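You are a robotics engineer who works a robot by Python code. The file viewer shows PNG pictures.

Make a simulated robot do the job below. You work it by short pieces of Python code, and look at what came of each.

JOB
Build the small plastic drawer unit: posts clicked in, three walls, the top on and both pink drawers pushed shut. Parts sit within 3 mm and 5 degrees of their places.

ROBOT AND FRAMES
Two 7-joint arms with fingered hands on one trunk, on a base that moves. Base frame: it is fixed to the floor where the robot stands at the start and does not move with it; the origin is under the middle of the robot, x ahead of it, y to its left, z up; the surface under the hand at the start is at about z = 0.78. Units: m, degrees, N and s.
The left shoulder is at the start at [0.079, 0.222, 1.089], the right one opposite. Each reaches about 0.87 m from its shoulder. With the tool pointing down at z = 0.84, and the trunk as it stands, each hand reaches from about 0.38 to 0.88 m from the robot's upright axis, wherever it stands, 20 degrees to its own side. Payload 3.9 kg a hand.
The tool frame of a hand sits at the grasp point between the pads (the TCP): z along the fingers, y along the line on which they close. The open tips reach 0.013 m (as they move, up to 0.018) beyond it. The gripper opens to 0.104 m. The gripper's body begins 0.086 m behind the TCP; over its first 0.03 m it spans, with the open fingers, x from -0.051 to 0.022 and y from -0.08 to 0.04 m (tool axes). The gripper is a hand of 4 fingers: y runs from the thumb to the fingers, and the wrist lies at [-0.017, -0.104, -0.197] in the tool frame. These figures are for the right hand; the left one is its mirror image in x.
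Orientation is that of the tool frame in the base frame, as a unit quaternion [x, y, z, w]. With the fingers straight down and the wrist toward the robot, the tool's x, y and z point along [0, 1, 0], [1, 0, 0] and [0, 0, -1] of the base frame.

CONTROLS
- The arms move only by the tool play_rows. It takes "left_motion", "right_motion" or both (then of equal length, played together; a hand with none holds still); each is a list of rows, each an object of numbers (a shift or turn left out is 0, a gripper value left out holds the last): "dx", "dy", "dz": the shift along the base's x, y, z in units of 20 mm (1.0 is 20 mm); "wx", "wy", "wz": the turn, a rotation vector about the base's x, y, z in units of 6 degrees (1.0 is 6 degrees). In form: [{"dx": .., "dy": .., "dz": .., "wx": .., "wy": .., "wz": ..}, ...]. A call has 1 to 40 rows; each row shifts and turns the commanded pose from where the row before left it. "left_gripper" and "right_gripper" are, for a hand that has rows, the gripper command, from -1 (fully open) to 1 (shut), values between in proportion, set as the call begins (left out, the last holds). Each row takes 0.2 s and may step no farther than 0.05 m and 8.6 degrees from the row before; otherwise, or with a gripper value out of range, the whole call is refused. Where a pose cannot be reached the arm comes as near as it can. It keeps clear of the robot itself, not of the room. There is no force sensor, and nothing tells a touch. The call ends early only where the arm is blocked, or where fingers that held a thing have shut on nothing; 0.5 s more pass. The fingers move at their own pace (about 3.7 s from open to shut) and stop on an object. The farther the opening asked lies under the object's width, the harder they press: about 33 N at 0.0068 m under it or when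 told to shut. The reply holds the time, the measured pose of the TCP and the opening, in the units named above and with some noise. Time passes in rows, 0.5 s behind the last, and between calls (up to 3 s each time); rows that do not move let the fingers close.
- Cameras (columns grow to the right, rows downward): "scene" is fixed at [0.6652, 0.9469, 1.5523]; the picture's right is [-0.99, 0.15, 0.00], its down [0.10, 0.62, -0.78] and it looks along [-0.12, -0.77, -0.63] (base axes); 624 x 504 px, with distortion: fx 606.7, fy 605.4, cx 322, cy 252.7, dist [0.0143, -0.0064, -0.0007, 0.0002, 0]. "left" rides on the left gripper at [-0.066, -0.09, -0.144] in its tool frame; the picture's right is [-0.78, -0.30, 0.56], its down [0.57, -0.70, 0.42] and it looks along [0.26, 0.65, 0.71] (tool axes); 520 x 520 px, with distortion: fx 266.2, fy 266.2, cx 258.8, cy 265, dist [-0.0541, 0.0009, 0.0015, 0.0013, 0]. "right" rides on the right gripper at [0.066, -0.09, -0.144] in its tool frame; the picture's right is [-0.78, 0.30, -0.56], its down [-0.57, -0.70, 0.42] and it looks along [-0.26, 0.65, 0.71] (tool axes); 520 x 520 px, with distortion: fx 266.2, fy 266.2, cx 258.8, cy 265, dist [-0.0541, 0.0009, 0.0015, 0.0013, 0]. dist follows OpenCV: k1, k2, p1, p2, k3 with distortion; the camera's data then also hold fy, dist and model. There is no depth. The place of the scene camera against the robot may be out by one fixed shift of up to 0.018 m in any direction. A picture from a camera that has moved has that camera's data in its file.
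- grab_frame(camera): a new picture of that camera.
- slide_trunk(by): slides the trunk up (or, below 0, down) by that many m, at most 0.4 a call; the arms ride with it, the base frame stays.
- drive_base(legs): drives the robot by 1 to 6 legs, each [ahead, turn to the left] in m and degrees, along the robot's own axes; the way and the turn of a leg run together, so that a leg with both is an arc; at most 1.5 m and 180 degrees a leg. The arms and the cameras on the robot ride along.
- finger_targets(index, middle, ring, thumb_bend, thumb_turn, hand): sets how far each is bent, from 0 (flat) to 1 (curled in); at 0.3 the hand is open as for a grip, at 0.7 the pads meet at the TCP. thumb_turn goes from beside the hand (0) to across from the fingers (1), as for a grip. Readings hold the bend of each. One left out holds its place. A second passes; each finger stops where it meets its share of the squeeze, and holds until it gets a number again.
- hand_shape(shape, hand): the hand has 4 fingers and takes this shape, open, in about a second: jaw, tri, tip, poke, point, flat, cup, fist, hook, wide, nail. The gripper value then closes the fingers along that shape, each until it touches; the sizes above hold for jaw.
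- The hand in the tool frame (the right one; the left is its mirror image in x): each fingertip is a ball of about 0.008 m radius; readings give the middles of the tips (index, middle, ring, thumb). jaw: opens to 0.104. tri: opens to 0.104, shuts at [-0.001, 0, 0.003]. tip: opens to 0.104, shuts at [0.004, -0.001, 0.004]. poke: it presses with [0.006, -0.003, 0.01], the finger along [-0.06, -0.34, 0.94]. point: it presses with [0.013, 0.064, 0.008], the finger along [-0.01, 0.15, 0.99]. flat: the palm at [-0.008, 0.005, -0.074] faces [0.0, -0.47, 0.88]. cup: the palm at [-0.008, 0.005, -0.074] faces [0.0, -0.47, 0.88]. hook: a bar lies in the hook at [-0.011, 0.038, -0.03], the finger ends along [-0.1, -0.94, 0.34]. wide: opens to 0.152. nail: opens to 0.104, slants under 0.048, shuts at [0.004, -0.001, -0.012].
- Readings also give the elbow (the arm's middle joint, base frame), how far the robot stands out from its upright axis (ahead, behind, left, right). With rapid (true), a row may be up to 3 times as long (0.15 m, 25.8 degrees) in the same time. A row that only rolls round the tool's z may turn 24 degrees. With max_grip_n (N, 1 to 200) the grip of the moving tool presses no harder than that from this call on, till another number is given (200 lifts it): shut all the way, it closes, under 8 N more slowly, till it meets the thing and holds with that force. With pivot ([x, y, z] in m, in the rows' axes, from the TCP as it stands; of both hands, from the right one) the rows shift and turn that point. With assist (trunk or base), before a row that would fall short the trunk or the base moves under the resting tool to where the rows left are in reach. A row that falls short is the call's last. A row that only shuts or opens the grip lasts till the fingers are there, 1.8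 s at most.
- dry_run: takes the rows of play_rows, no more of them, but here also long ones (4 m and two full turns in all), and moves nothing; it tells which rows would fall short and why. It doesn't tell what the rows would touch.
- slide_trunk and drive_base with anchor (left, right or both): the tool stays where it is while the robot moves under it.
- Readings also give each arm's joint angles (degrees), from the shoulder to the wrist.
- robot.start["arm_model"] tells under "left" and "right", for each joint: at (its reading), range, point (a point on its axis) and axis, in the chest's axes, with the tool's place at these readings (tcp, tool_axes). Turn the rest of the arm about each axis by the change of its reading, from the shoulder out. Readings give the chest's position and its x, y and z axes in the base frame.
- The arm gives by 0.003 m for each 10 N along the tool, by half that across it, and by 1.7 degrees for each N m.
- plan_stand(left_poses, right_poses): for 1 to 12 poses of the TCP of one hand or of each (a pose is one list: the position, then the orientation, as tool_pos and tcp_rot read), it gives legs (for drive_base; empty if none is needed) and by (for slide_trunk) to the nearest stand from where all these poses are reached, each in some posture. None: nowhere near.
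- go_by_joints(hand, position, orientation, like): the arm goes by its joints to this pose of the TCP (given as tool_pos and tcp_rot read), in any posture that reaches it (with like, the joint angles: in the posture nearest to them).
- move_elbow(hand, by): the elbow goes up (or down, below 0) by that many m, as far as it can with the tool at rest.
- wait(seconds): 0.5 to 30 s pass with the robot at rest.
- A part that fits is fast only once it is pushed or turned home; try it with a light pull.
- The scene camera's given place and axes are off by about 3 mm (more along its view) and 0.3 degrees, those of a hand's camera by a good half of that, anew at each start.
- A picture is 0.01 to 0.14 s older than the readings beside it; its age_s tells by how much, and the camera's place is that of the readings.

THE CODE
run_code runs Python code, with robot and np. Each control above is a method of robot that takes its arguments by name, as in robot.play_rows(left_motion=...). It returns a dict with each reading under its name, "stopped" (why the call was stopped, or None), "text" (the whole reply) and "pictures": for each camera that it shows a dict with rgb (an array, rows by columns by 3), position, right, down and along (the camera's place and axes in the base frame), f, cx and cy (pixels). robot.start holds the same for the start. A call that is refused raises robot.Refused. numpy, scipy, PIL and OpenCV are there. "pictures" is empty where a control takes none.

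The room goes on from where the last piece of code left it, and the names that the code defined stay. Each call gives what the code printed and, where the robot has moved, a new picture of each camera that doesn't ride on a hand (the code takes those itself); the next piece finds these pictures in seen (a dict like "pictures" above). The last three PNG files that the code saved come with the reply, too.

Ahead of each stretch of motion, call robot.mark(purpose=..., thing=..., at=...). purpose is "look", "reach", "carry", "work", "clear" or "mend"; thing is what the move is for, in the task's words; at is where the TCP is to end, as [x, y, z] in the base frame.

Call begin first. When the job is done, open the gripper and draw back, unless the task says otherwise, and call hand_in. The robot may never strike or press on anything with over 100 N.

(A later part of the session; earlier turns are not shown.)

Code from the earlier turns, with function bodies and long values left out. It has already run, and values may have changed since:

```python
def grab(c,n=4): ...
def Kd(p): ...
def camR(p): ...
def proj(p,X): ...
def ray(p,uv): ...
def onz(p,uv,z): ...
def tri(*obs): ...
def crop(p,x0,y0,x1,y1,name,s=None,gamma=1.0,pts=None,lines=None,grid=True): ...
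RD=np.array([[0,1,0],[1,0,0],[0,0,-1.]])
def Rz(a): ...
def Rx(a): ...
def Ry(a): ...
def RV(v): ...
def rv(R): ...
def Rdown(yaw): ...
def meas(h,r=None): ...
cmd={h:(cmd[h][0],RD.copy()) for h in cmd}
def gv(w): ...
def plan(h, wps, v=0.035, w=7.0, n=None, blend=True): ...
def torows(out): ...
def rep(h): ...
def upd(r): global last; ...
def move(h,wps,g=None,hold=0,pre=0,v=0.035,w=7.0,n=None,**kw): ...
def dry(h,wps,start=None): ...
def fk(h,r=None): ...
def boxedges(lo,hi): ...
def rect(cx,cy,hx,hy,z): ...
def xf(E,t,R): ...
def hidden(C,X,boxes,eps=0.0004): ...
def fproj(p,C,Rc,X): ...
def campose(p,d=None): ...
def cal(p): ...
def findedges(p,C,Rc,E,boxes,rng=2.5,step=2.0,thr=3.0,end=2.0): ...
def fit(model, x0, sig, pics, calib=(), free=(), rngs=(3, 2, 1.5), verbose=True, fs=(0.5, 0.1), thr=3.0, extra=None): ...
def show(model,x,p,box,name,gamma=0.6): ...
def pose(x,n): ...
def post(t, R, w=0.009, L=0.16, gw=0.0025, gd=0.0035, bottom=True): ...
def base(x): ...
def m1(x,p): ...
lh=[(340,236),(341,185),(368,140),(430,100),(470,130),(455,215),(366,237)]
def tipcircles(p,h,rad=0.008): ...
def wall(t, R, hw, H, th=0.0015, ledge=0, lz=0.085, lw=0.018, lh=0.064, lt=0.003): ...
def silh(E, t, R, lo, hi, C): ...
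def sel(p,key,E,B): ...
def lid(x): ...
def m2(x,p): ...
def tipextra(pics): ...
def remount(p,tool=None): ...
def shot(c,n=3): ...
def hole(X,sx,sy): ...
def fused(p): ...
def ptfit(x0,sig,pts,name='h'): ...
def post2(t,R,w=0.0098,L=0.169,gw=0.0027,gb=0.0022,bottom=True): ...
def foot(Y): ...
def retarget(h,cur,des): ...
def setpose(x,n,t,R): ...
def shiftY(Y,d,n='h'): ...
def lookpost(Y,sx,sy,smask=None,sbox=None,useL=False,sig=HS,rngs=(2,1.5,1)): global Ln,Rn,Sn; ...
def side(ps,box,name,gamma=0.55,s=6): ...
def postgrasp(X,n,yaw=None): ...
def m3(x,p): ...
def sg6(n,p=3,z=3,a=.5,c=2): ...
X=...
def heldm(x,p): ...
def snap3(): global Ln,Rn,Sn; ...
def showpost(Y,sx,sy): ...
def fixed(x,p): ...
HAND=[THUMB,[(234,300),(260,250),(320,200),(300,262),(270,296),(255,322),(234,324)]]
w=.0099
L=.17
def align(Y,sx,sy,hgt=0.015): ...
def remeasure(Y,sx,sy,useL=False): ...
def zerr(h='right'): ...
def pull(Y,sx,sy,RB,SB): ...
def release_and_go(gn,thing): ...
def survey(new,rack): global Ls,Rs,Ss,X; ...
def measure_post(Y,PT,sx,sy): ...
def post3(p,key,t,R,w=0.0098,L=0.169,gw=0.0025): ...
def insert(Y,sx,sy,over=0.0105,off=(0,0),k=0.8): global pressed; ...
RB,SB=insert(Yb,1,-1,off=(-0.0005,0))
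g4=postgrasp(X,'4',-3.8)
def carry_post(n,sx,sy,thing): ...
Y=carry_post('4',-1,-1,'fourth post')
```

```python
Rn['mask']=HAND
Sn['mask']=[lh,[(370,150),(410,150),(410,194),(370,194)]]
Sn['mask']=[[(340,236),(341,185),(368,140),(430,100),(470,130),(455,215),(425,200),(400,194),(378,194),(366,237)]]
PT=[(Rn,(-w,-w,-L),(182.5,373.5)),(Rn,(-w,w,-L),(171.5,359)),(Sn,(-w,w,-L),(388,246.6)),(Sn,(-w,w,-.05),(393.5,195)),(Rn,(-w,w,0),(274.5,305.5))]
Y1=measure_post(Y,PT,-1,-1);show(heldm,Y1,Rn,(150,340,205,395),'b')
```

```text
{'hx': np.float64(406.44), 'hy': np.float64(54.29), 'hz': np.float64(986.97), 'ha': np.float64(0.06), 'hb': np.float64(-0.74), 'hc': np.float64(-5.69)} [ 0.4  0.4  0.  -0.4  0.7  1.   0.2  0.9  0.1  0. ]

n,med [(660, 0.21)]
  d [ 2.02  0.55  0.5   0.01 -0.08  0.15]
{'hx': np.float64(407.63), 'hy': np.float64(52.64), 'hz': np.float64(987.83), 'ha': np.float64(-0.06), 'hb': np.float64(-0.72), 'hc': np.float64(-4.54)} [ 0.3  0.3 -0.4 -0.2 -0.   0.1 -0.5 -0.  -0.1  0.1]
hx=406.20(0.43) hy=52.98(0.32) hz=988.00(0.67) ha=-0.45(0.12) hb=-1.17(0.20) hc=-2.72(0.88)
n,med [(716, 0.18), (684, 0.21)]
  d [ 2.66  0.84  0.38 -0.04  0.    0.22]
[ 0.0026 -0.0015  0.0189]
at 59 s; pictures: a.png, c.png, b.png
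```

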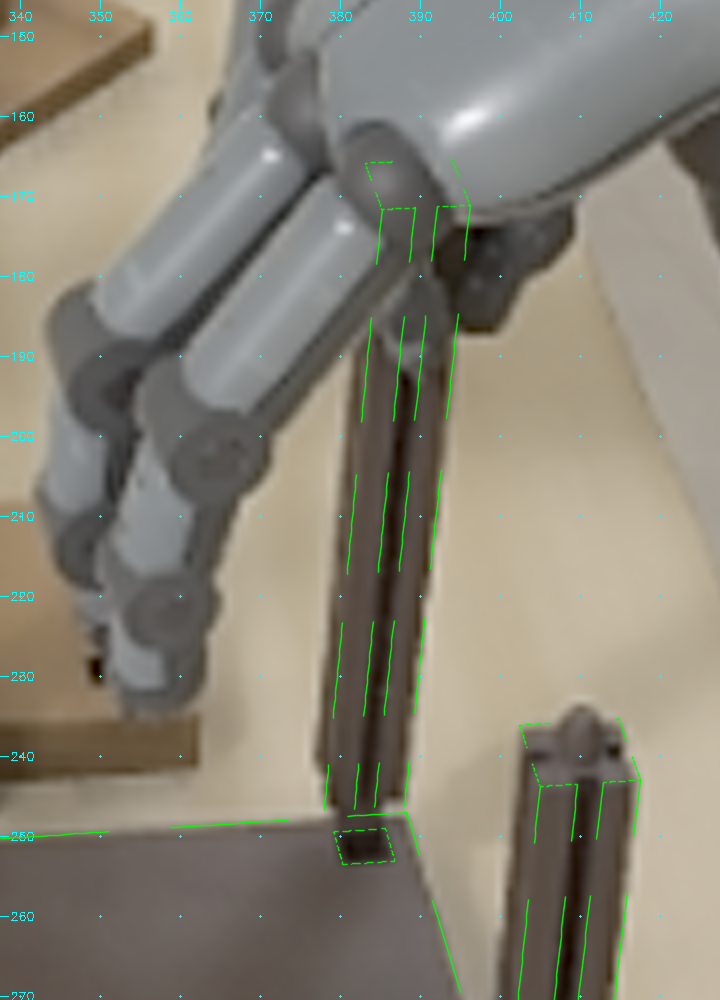

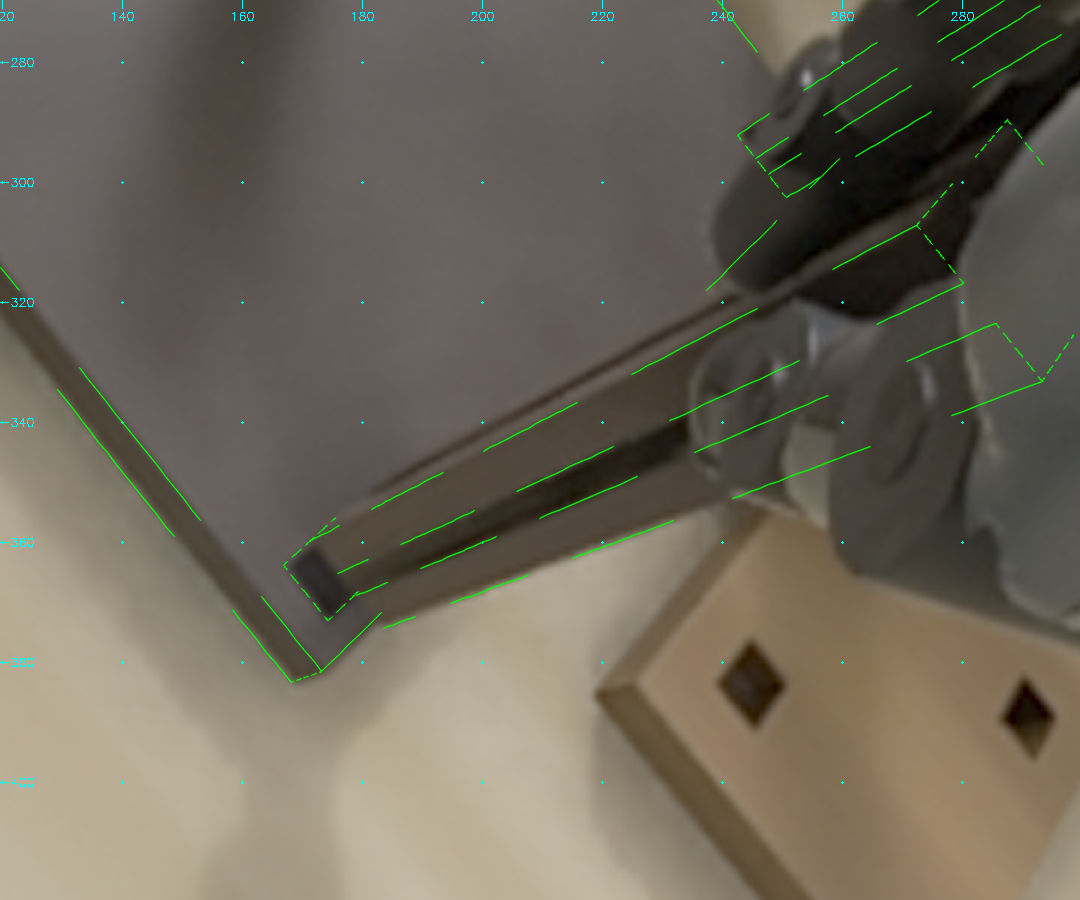

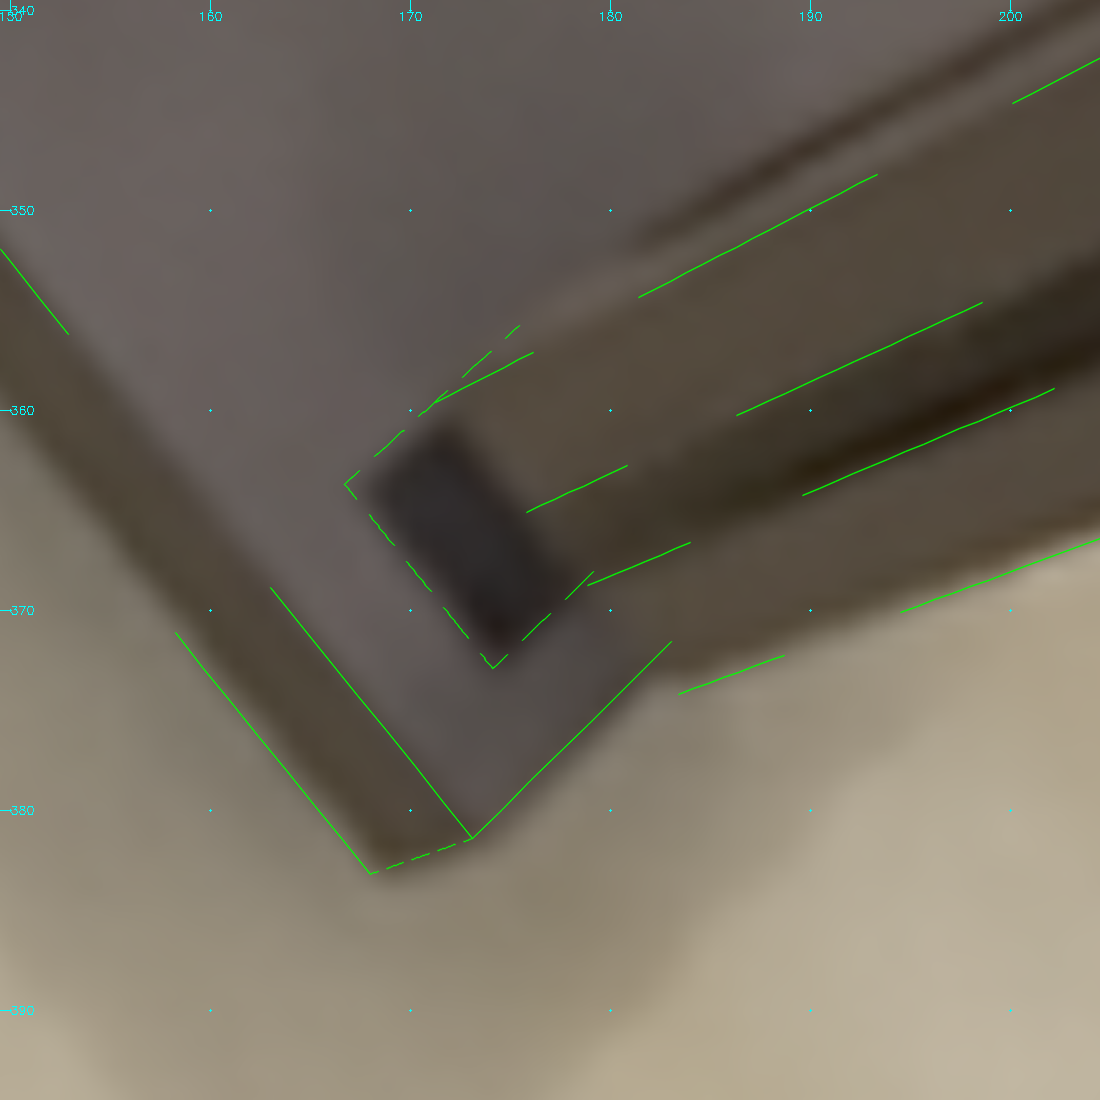

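```python
Y=align(Y1,-1,-1,0.0135)
Y=remeasure(Y,-1,-1)
show(heldm,Y,Rn,(150,340,205,395),'c')
if np.linalg.norm((foot(Y)-hole(Y,-1,-1))[:2])<0.0025:
    RB,SB=insert(Y,-1,-1,k=0.5)
```

```text
right t 60.1 pos [0.404  0.0613 0.9564] err mm [-0.4 -0.6  0.9] rot err [-0.11 -0.17 -0.17] open 0.0047 bend [0.71, 0.63, 0.71, 0.67, 1.0] stopped None
[[0.0077, 0.0039, 0.0027], [-0.0114, 0.0158, 0.005], [-0.03, 0.0031, -0.0006], [0.0009, -0.0113, 0.002]]
hx=406.04(0.43) hy=52.99(0.34) hz=982.54(0.70) ha=0.03(0.14) hb=-0.56(0.21) hc=-3.13(0.74)
n,med [(699, 0.18), (653, 0.22)]
  d [ 2.81  0.46  0.03 -0.05  0.1   0.32]
foot-hole [ 0.7 -0.1 13.4]
right t 61.2 pos [0.4039 0.0621 0.9533] err mm [-0.6  0.1  6.3] rot err [ 0.21 -0.24  0.11] open 0.0044 bend [0.71, 0.63, 0.71, 0.66, 1.0] stopped None
[[0.0077, 0.0039, 0.0027], [-0.0114, 0.0158, 0.005], [-0.03, 0.0031, -0.0006], [0.0009, -0.0113, 0.002]] load mm 4.965730377677335
at 61 s; pictures: scene, c.png, a.png, b.png
```

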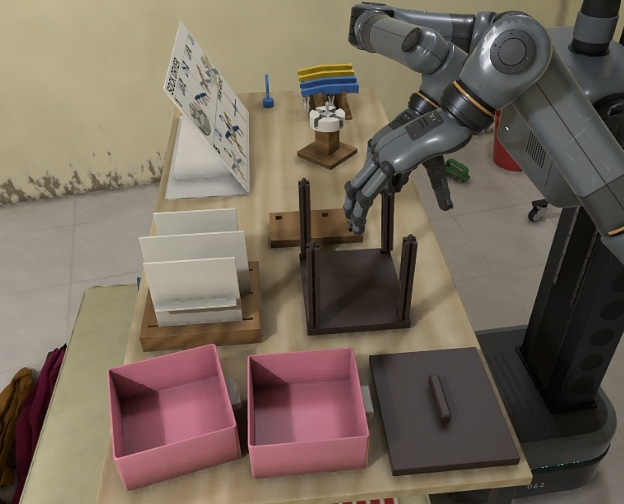

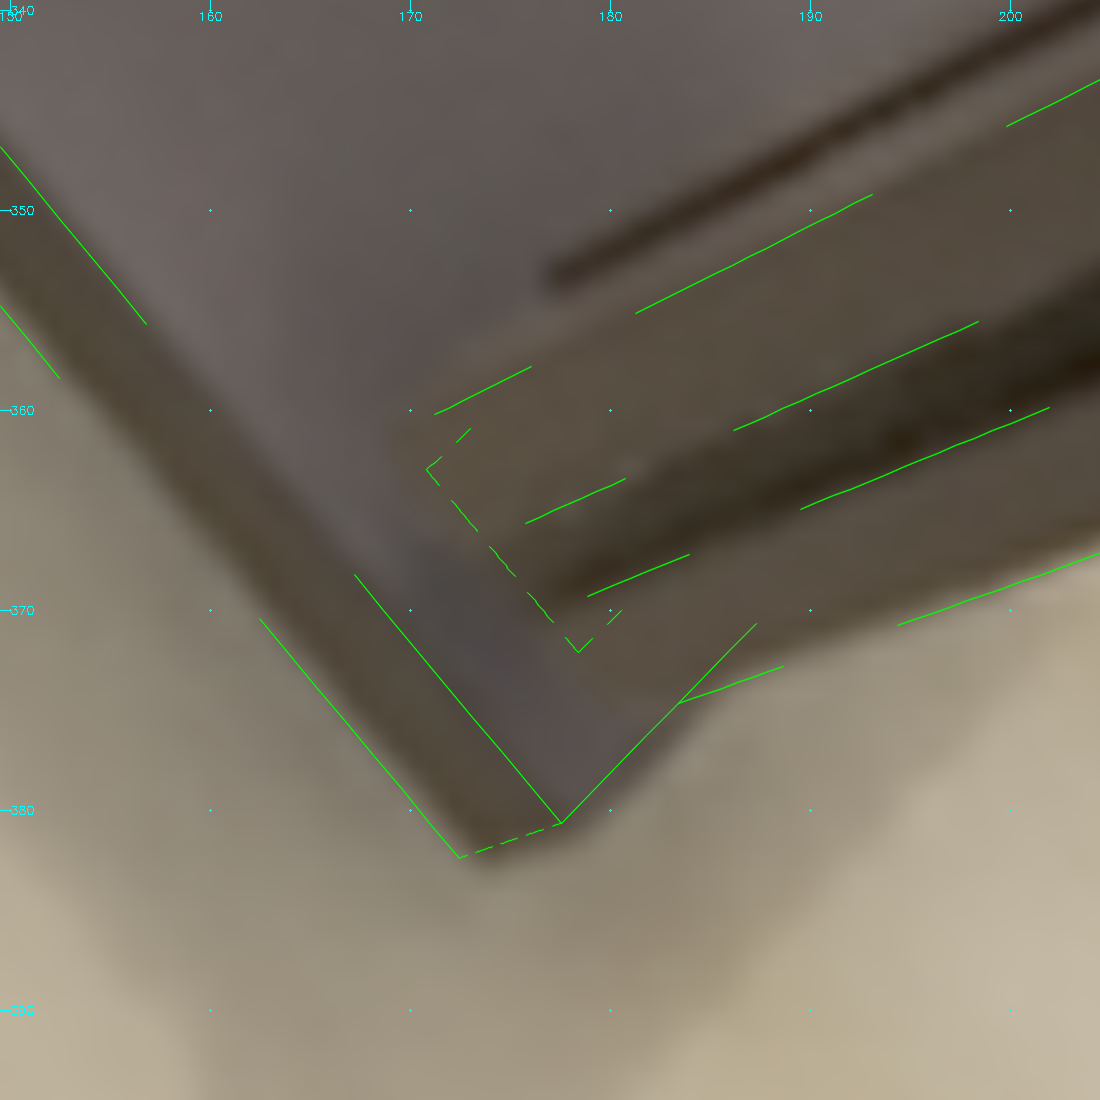

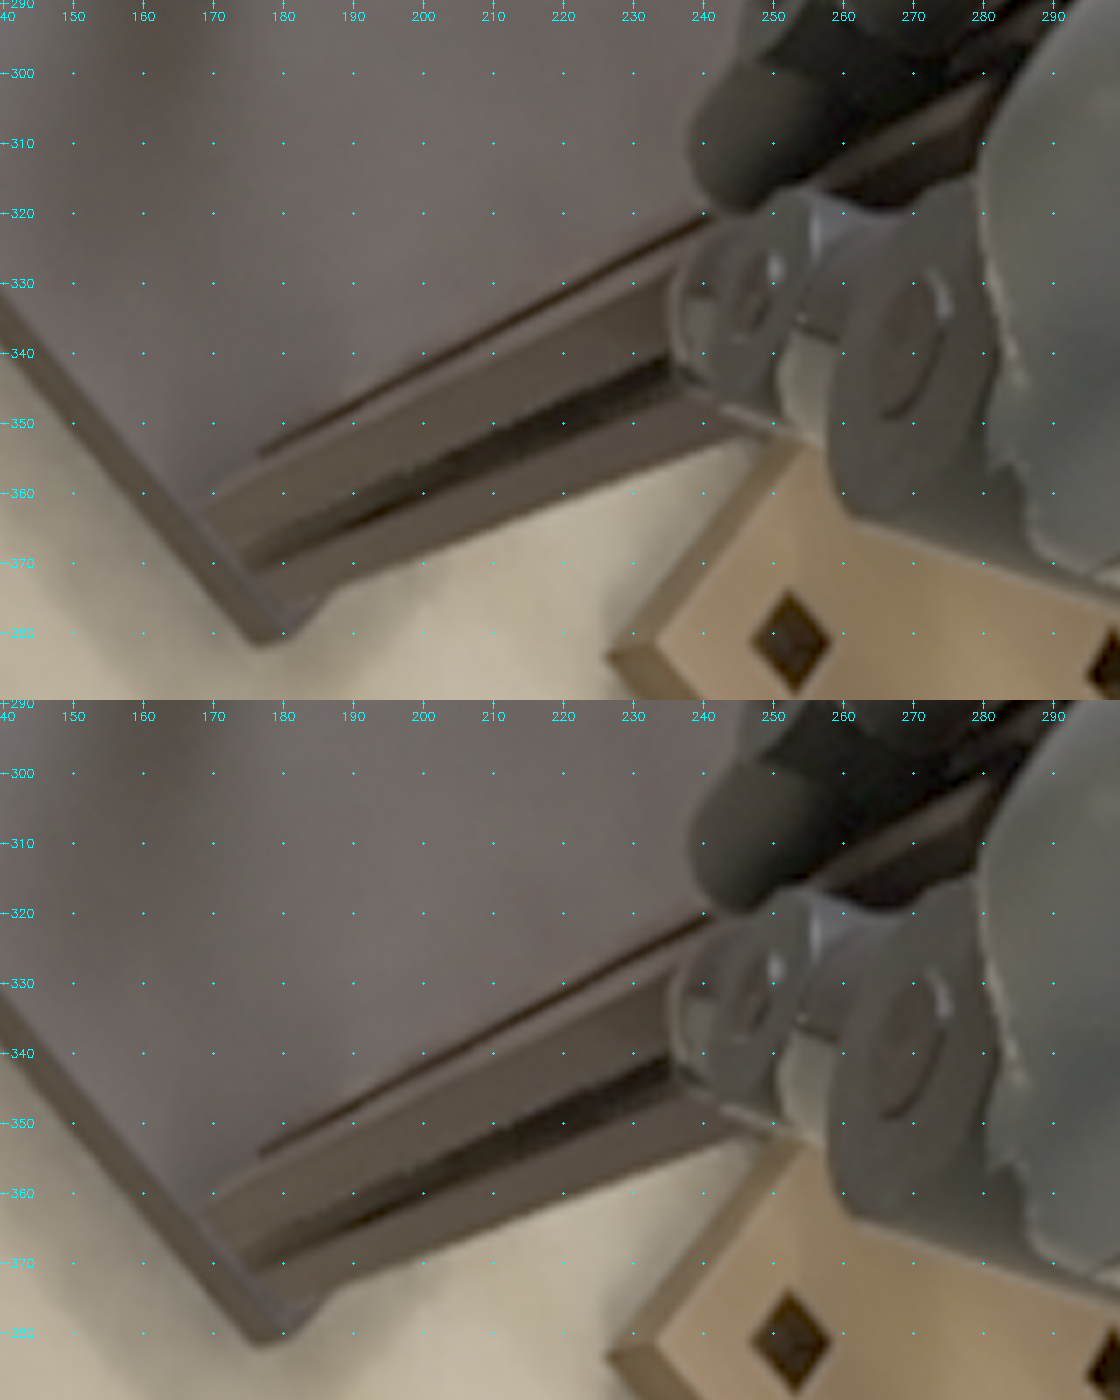

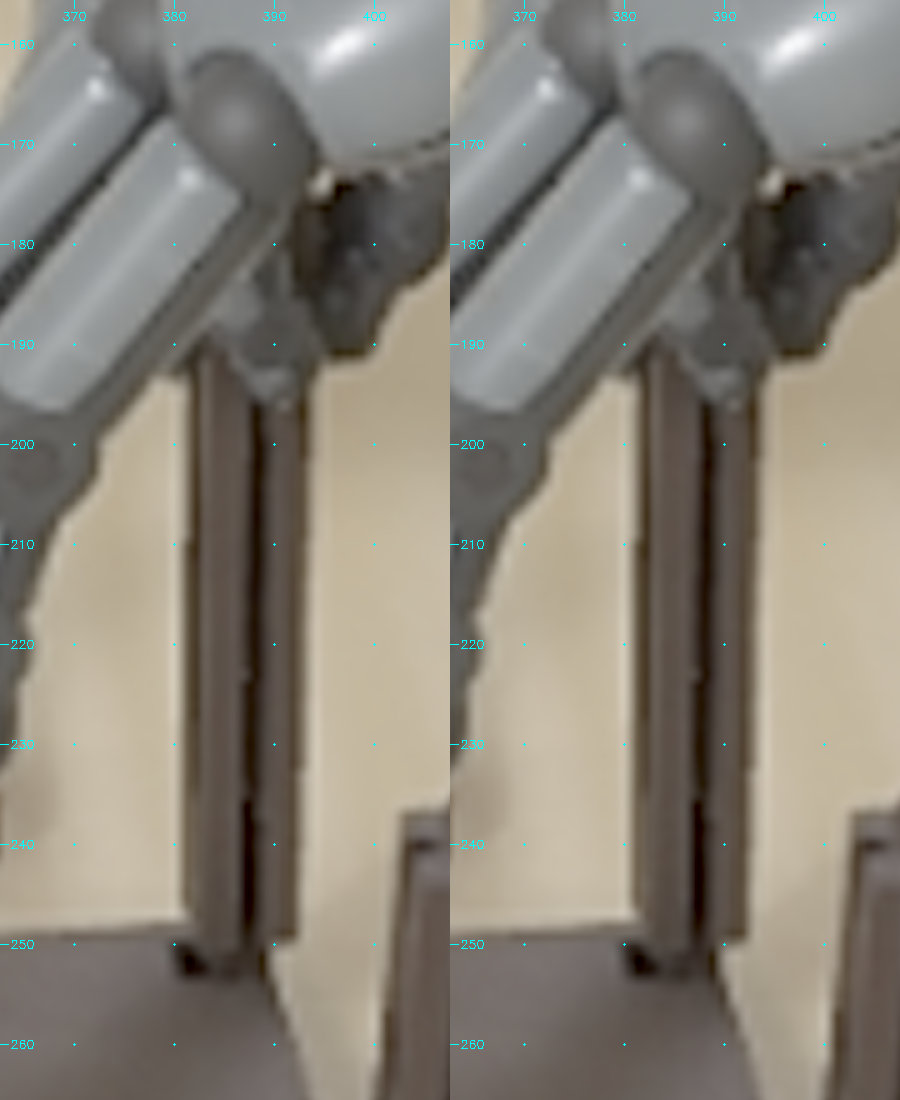

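```python
old=(Rn,Sn,Ln);snap3()
for a,b in zip(old,(Rn,Sn,Ln)):b['mask']=a['mask']
Rn['d']=old[0]['d'].copy()
Y['hz']=979.3
PT=[(Rn,(-w,-w,-L),(179.5,377)),(Rn,(-w,w,-L),(167.5,362)),(Sn,(-w,w,-L),(392.3,249.7)),(Sn,(-w,w,-.05),(393.8,200)),(Rn,(-w,w,0),(277,305.5))]
Y1=measure_post(Y,PT,-1,-1);show(heldm,Y1,Rn,(150,340,205,395),'b')
```

```text
{'hx': np.float64(409.52), 'hy': np.float64(52.47), 'hz': np.float64(980.49), 'ha': np.float64(1.24), 'hb': np.float64(2.45), 'hc': np.float64(-3.95)} [ 0.   0.  -0.1  0.1 -0.3  0.3 -0.4 -1.8 -0.2  0. ]

n,med [(637, 0.21)]
  d [1.96 0.9  0.56 0.   0.04 0.35]
{'hx': np.float64(408.94), 'hy': np.float64(52.52), 'hz': np.float64(979.91), 'ha': np.float64(1.14), 'hb': np.float64(2.36), 'hc': np.float64(-4.15)} [ 0.   0.  -0.1  0.1 -0.2  0.4 -0.2 -1.6 -0.2  0. ]
hx=409.47(0.41) hy=52.00(0.35) hz=979.91(0.70) ha=1.26(0.13) hb=2.61(0.19) hc=-0.97(0.99)
n,med [(681, 0.18), (695, 0.2)]
  d [ 2.68  1.14  0.34 -0.04  0.13  0.42]
[-0.0053  0.0026  0.011 ]
at 61 s; pictures: a.png, c.png, b.png
```

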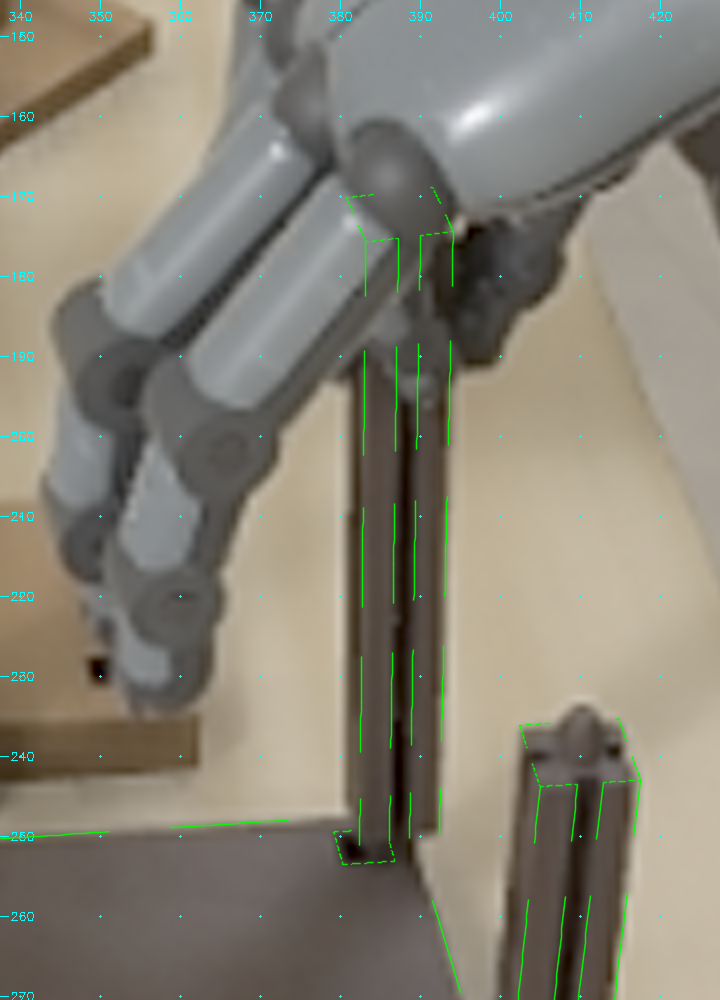

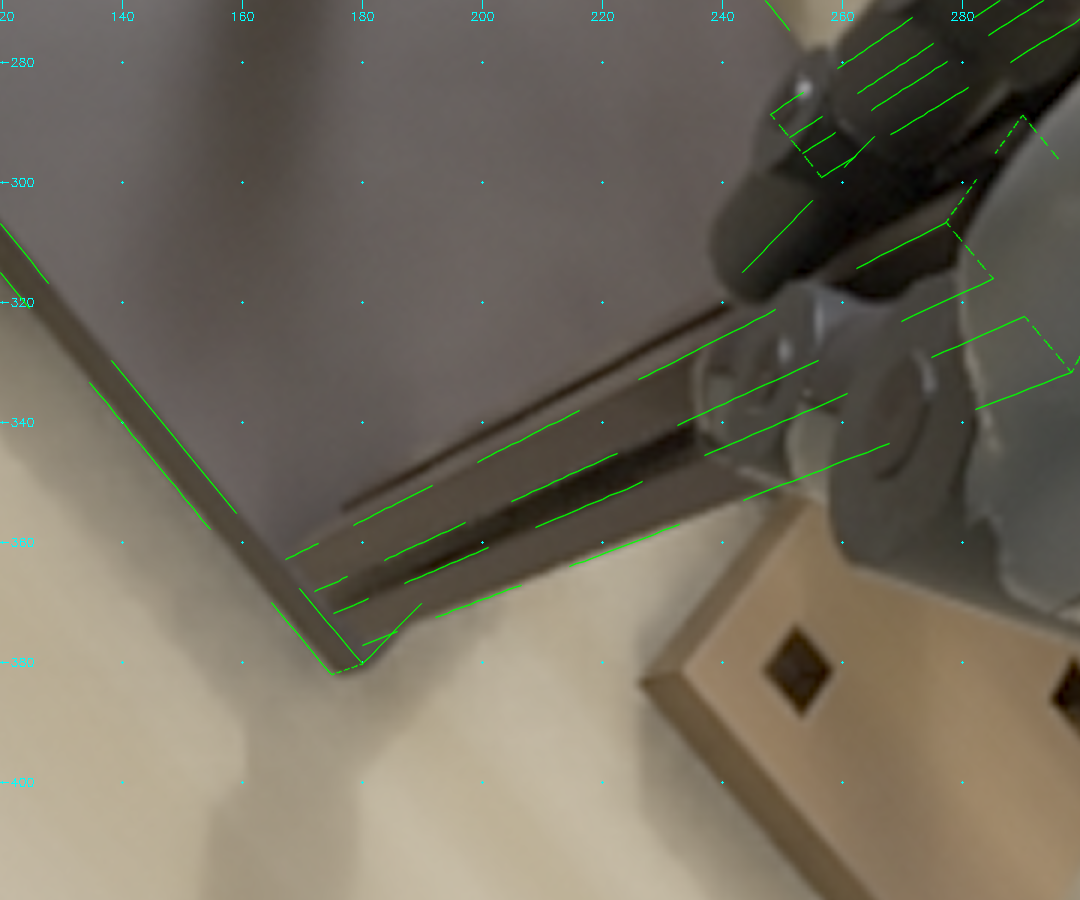

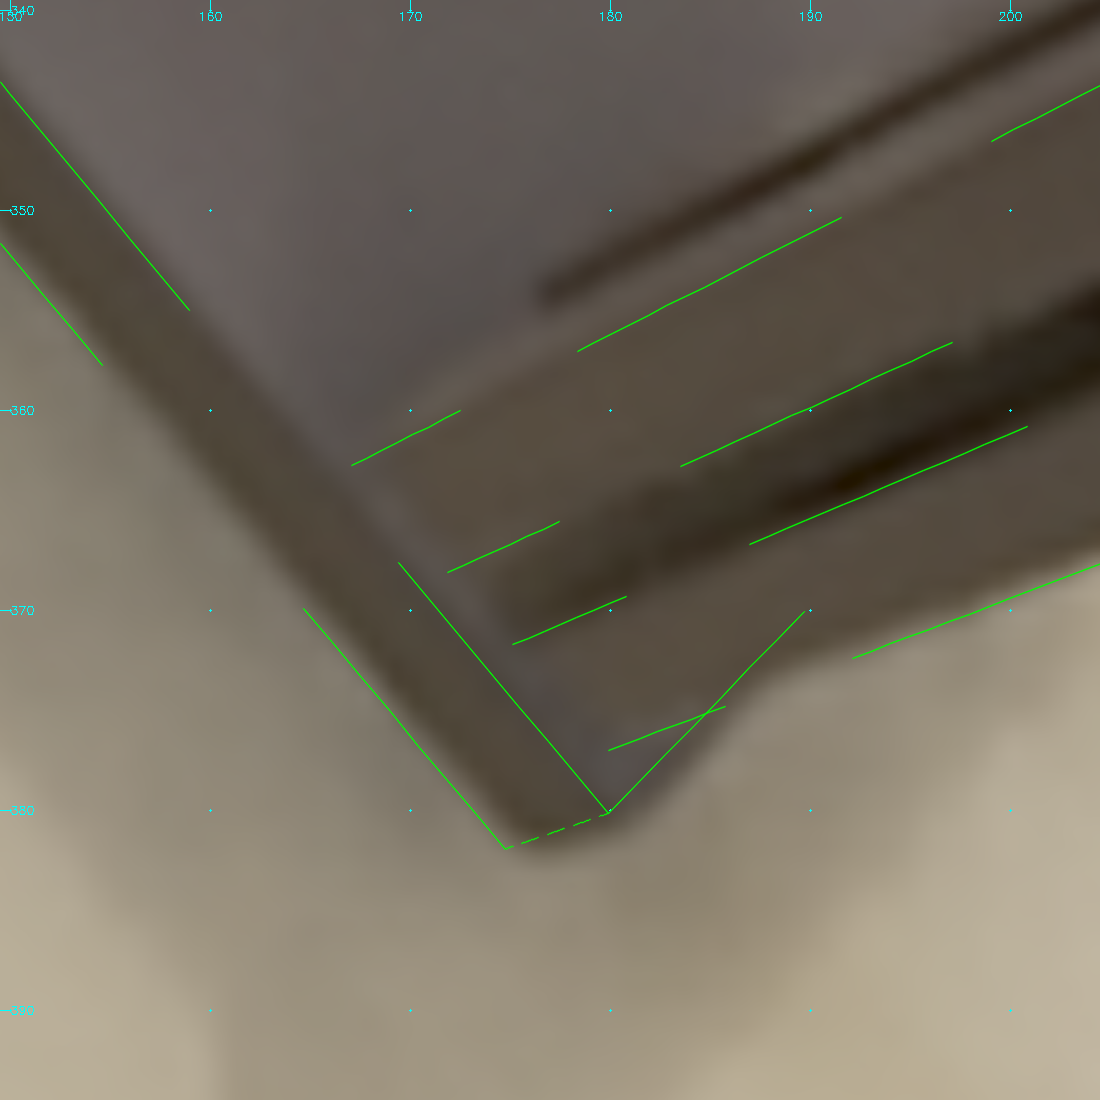

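```python
Y1['hc']=-3.0
des=(hole(Y1,-1,-1)+[0,0,0.17+0.0135],Rz(Y1['Bc']))
tg=retarget('right',pose(Y1,'h'),des);c=cmd['right'][0]
robot.mark(purpose='mend',thing='fourth post',at=list(tg[0]+[0,0,0.005]))
r=move('right',[(c+[0,0,0.008],None),(tg[0]+[0,0,0.005],tg[1])],v=0.005,w=1.5);print(r['right_fingertips'])
Y=dict(Y1);setpose(Y,'h',*des)
Y=remeasure(Y,-1,-1)
show(heldm,Y,Rn,(150,340,205,395),'b')
```

```text
right t 62.7 pos [0.4037 0.0619 0.9531] err mm [ 0.  -0.6 -1.2] rot err [ 0.1   0.11 -0.31] open 0.0043 bend [0.71, 0.63, 0.71, 0.67, 1.0] stopped None
[[0.0077, 0.0039, 0.0027], [-0.0114, 0.0158, 0.005], [-0.03, 0.0031, -0.0006], [0.0009, -0.0113, 0.002]]
hx=406.81(0.37) hy=52.43(0.33) hz=982.60(0.70) ha=0.05(0.13) hb=-0.20(0.18) hc=-3.11(0.78)
n,med [(696, 0.18), (700, 0.21)]
  d [1.73 1.19 1.49 0.   0.07 0.42]
foot-hole [ 0.4 -0.6 13.5]
at 63 s; pictures: scene, a.png, c.png, b.png
```

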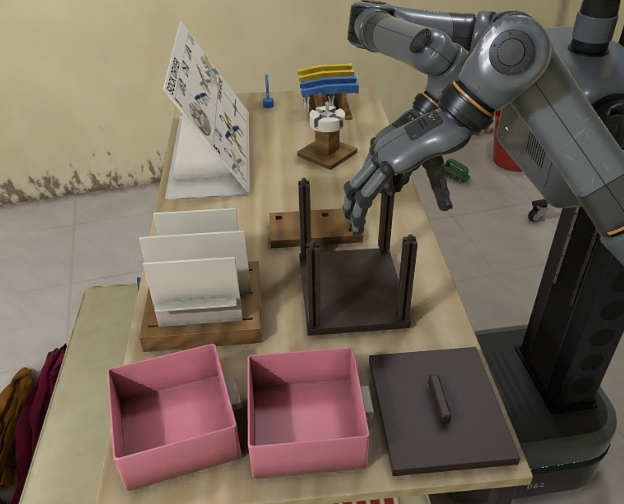

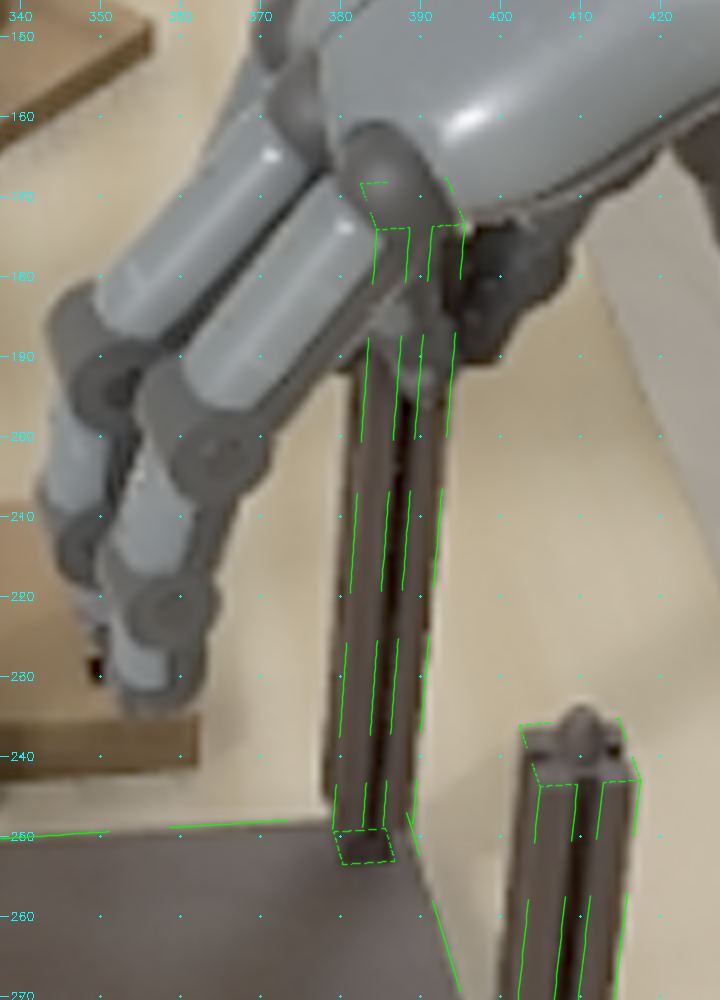

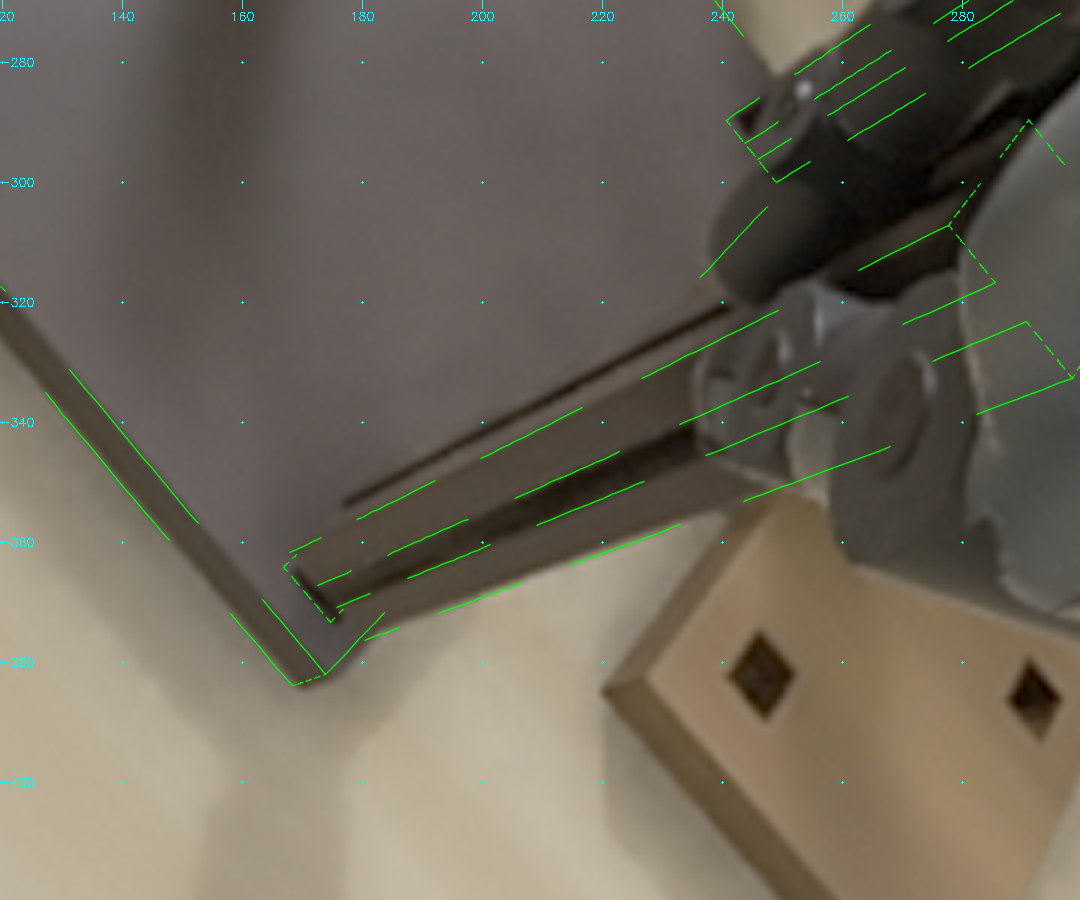

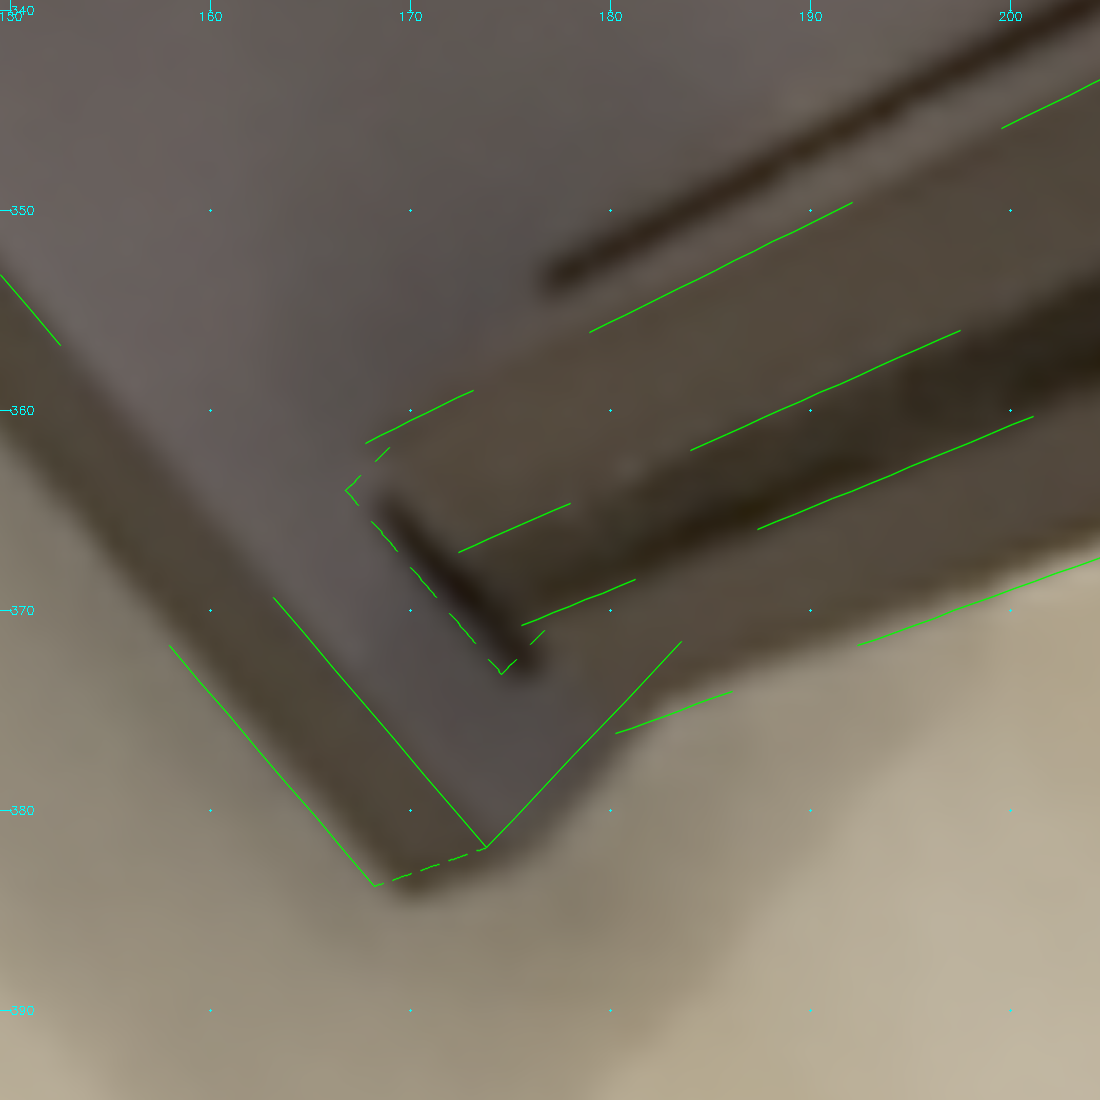

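```python
RB,SB=insert(Y,-1,-1,k=0.5,off=(0,-0.0011))
```

```text
right t 63.8 pos [0.4024 0.0619 0.9464] err mm [-1.2 -0.1  0.6] rot err [ 0.21 -0.06 -0.08] open 0.0041 bend [0.71, 0.63, 0.71, 0.66, 1.0] stopped None
[[0.0077, 0.0039, 0.0027], [-0.0114, 0.0158, 0.005], [-0.03, 0.0031, -0.0006], [0.0002, -0.0104, 0.0024]] load mm 1.0625882949809595
right t 65.4 pos [0.4016 0.0616 0.9398] err mm [-2.  -0.4  9.5] rot err [ 0.38 -0.61 -0.23] open 0.0057 bend [0.72, 0.62, 0.71, 0.67, 1.0] stopped None
[[0.0068, 0.002, 0.0015], [-0.0113, 0.0186, 0.0045], [-0.03, 0.0031, -0.0006], [-0.0012, -0.0103, 0.0011]] load mm 9.103485005682256
at 65 s; pictures: scene, a.png, b.png
```

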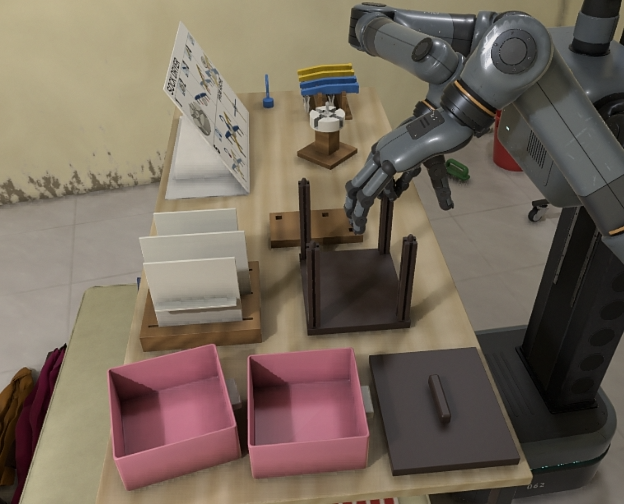

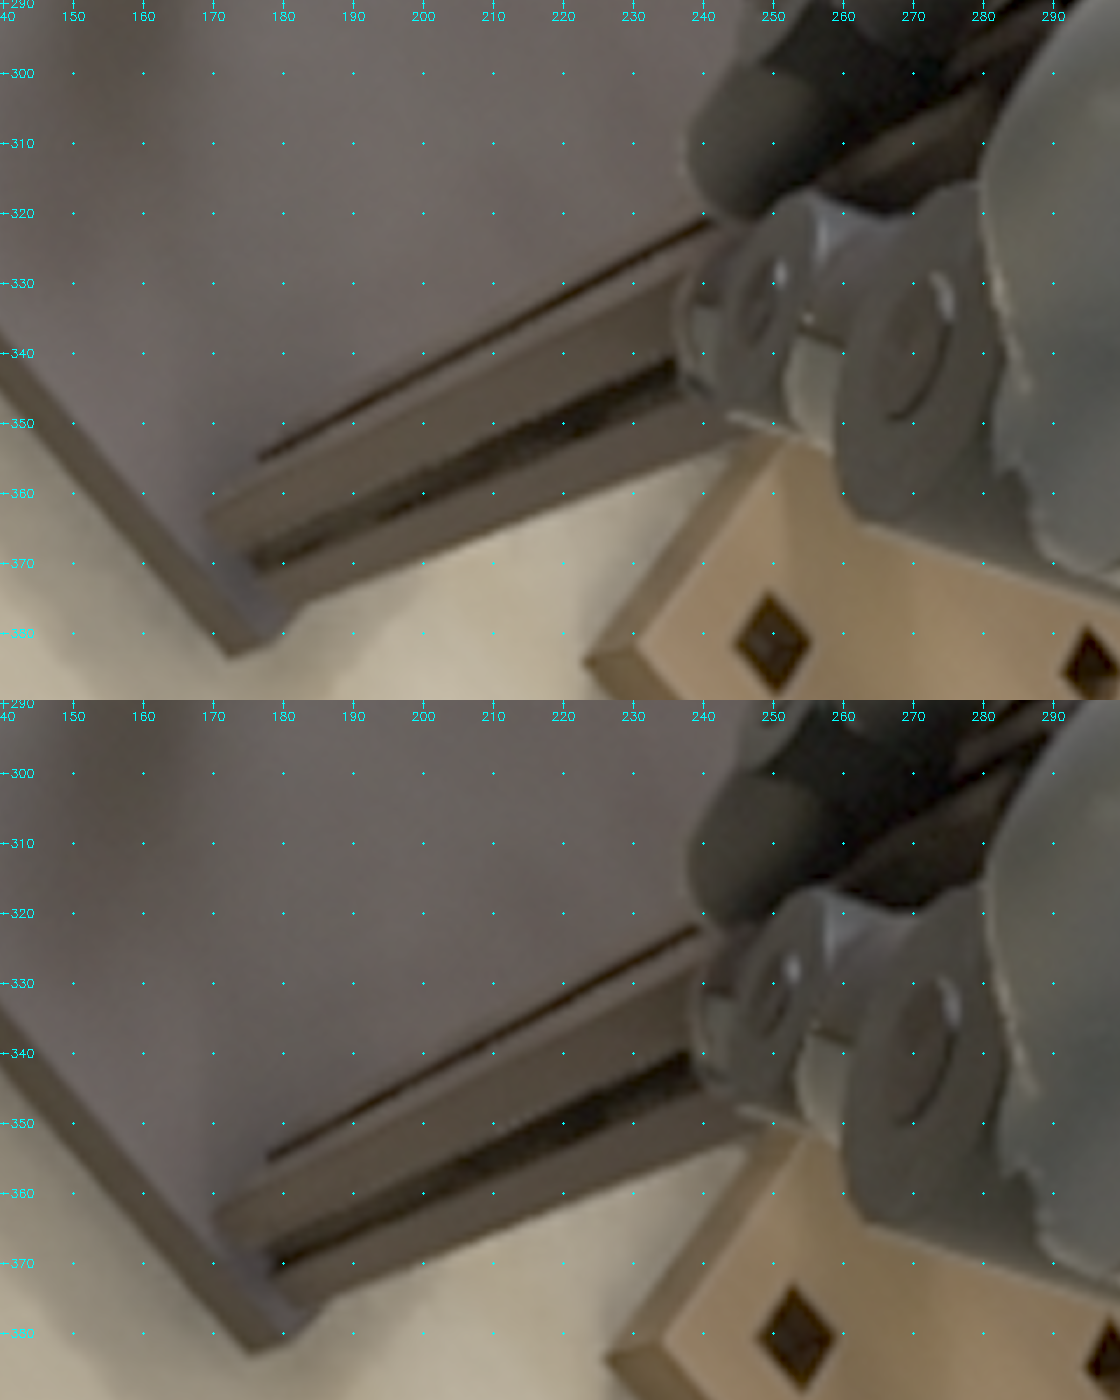

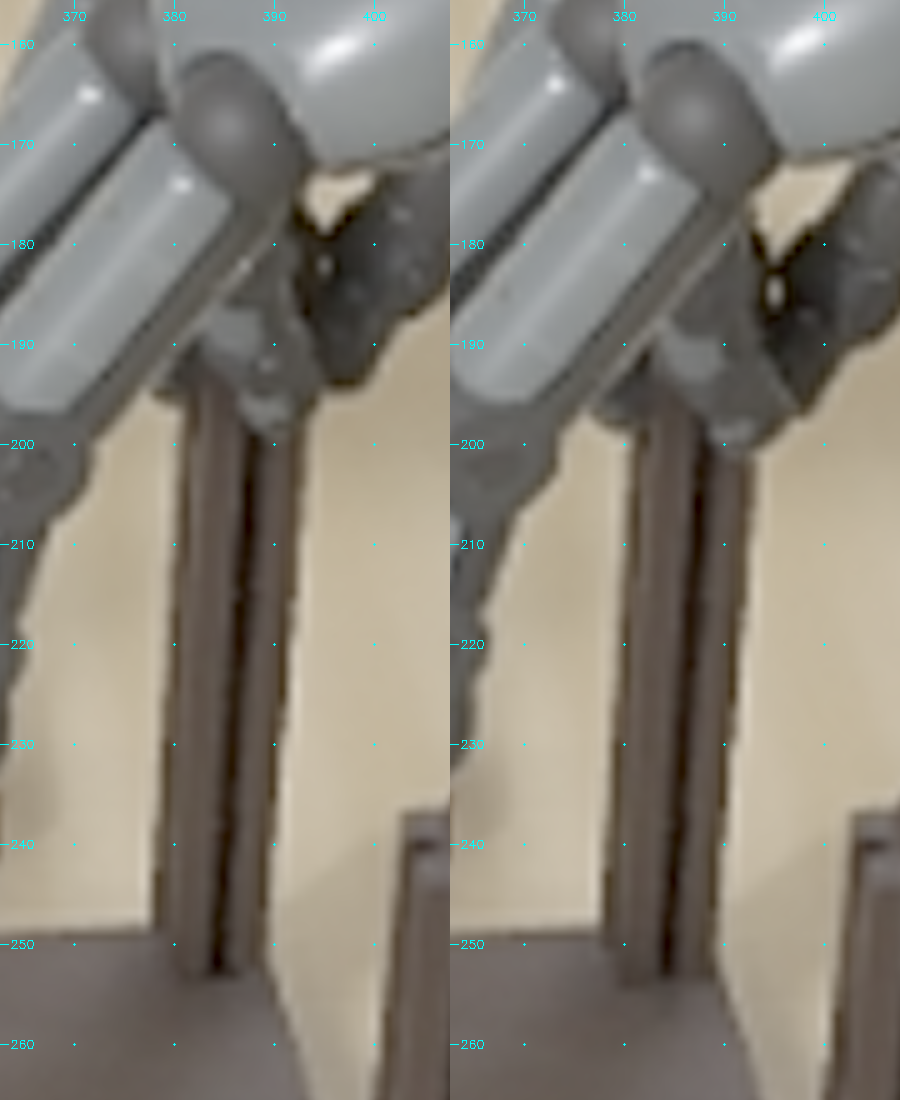

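```python
RA,SA=pull(Y,-1,-1,RB,SB)
Rw=Rdown(86.7)
print(dry('right',[([0.41,0.06,1.02],Rdown(17)),([0.75,0.078,1.02],Rw),([0.75,0.078,0.93],Rw),([0.75,0.078,1.14],Rw),([0.49,0.232,1.14],Rw),([0.49,0.232,0.94],Rw),([0.49,0.232,1.02],Rw),([0.757,0.211,1.02],Rw),([0.757,0.211,0.93],Rw),([0.757,0.211,1.14],Rw),([0.48,0.05,1.14],Rw),([0.48,0.05,0.94],Rw),([0.566,0.135,1.14],Rdown(-3.5))]))
```

```text
right t 66.5 pos [0.4047 0.0624 0.9436] err mm [ 1.1  0.4 -0.3] rot err [-0.03 -0.01 -0.34] open 0.0053 bend [0.72, 0.61, 0.71, 0.67, 1.0] stopped None
right hand would fall short: row 2, 3, 4, 5, 6, 7, 8, 9, 10, 11, 12, 13 (row 2: joint 7 at its end (1 is at the shoulder); short by 0.179 m and 37.0 degrees; another posture of the arm reaches the last pose; with assist the robot looks for a place from which the rows are in reach)
right fingertips at the last pose, as now bent (base frame): [[0.568, 0.142, 1.138], [0.583, 0.123, 1.135], [0.566, 0.105, 1.14], [0.556, 0.134, 1.139]]
at 67 s; pictures: scene, a.png, b.png
```

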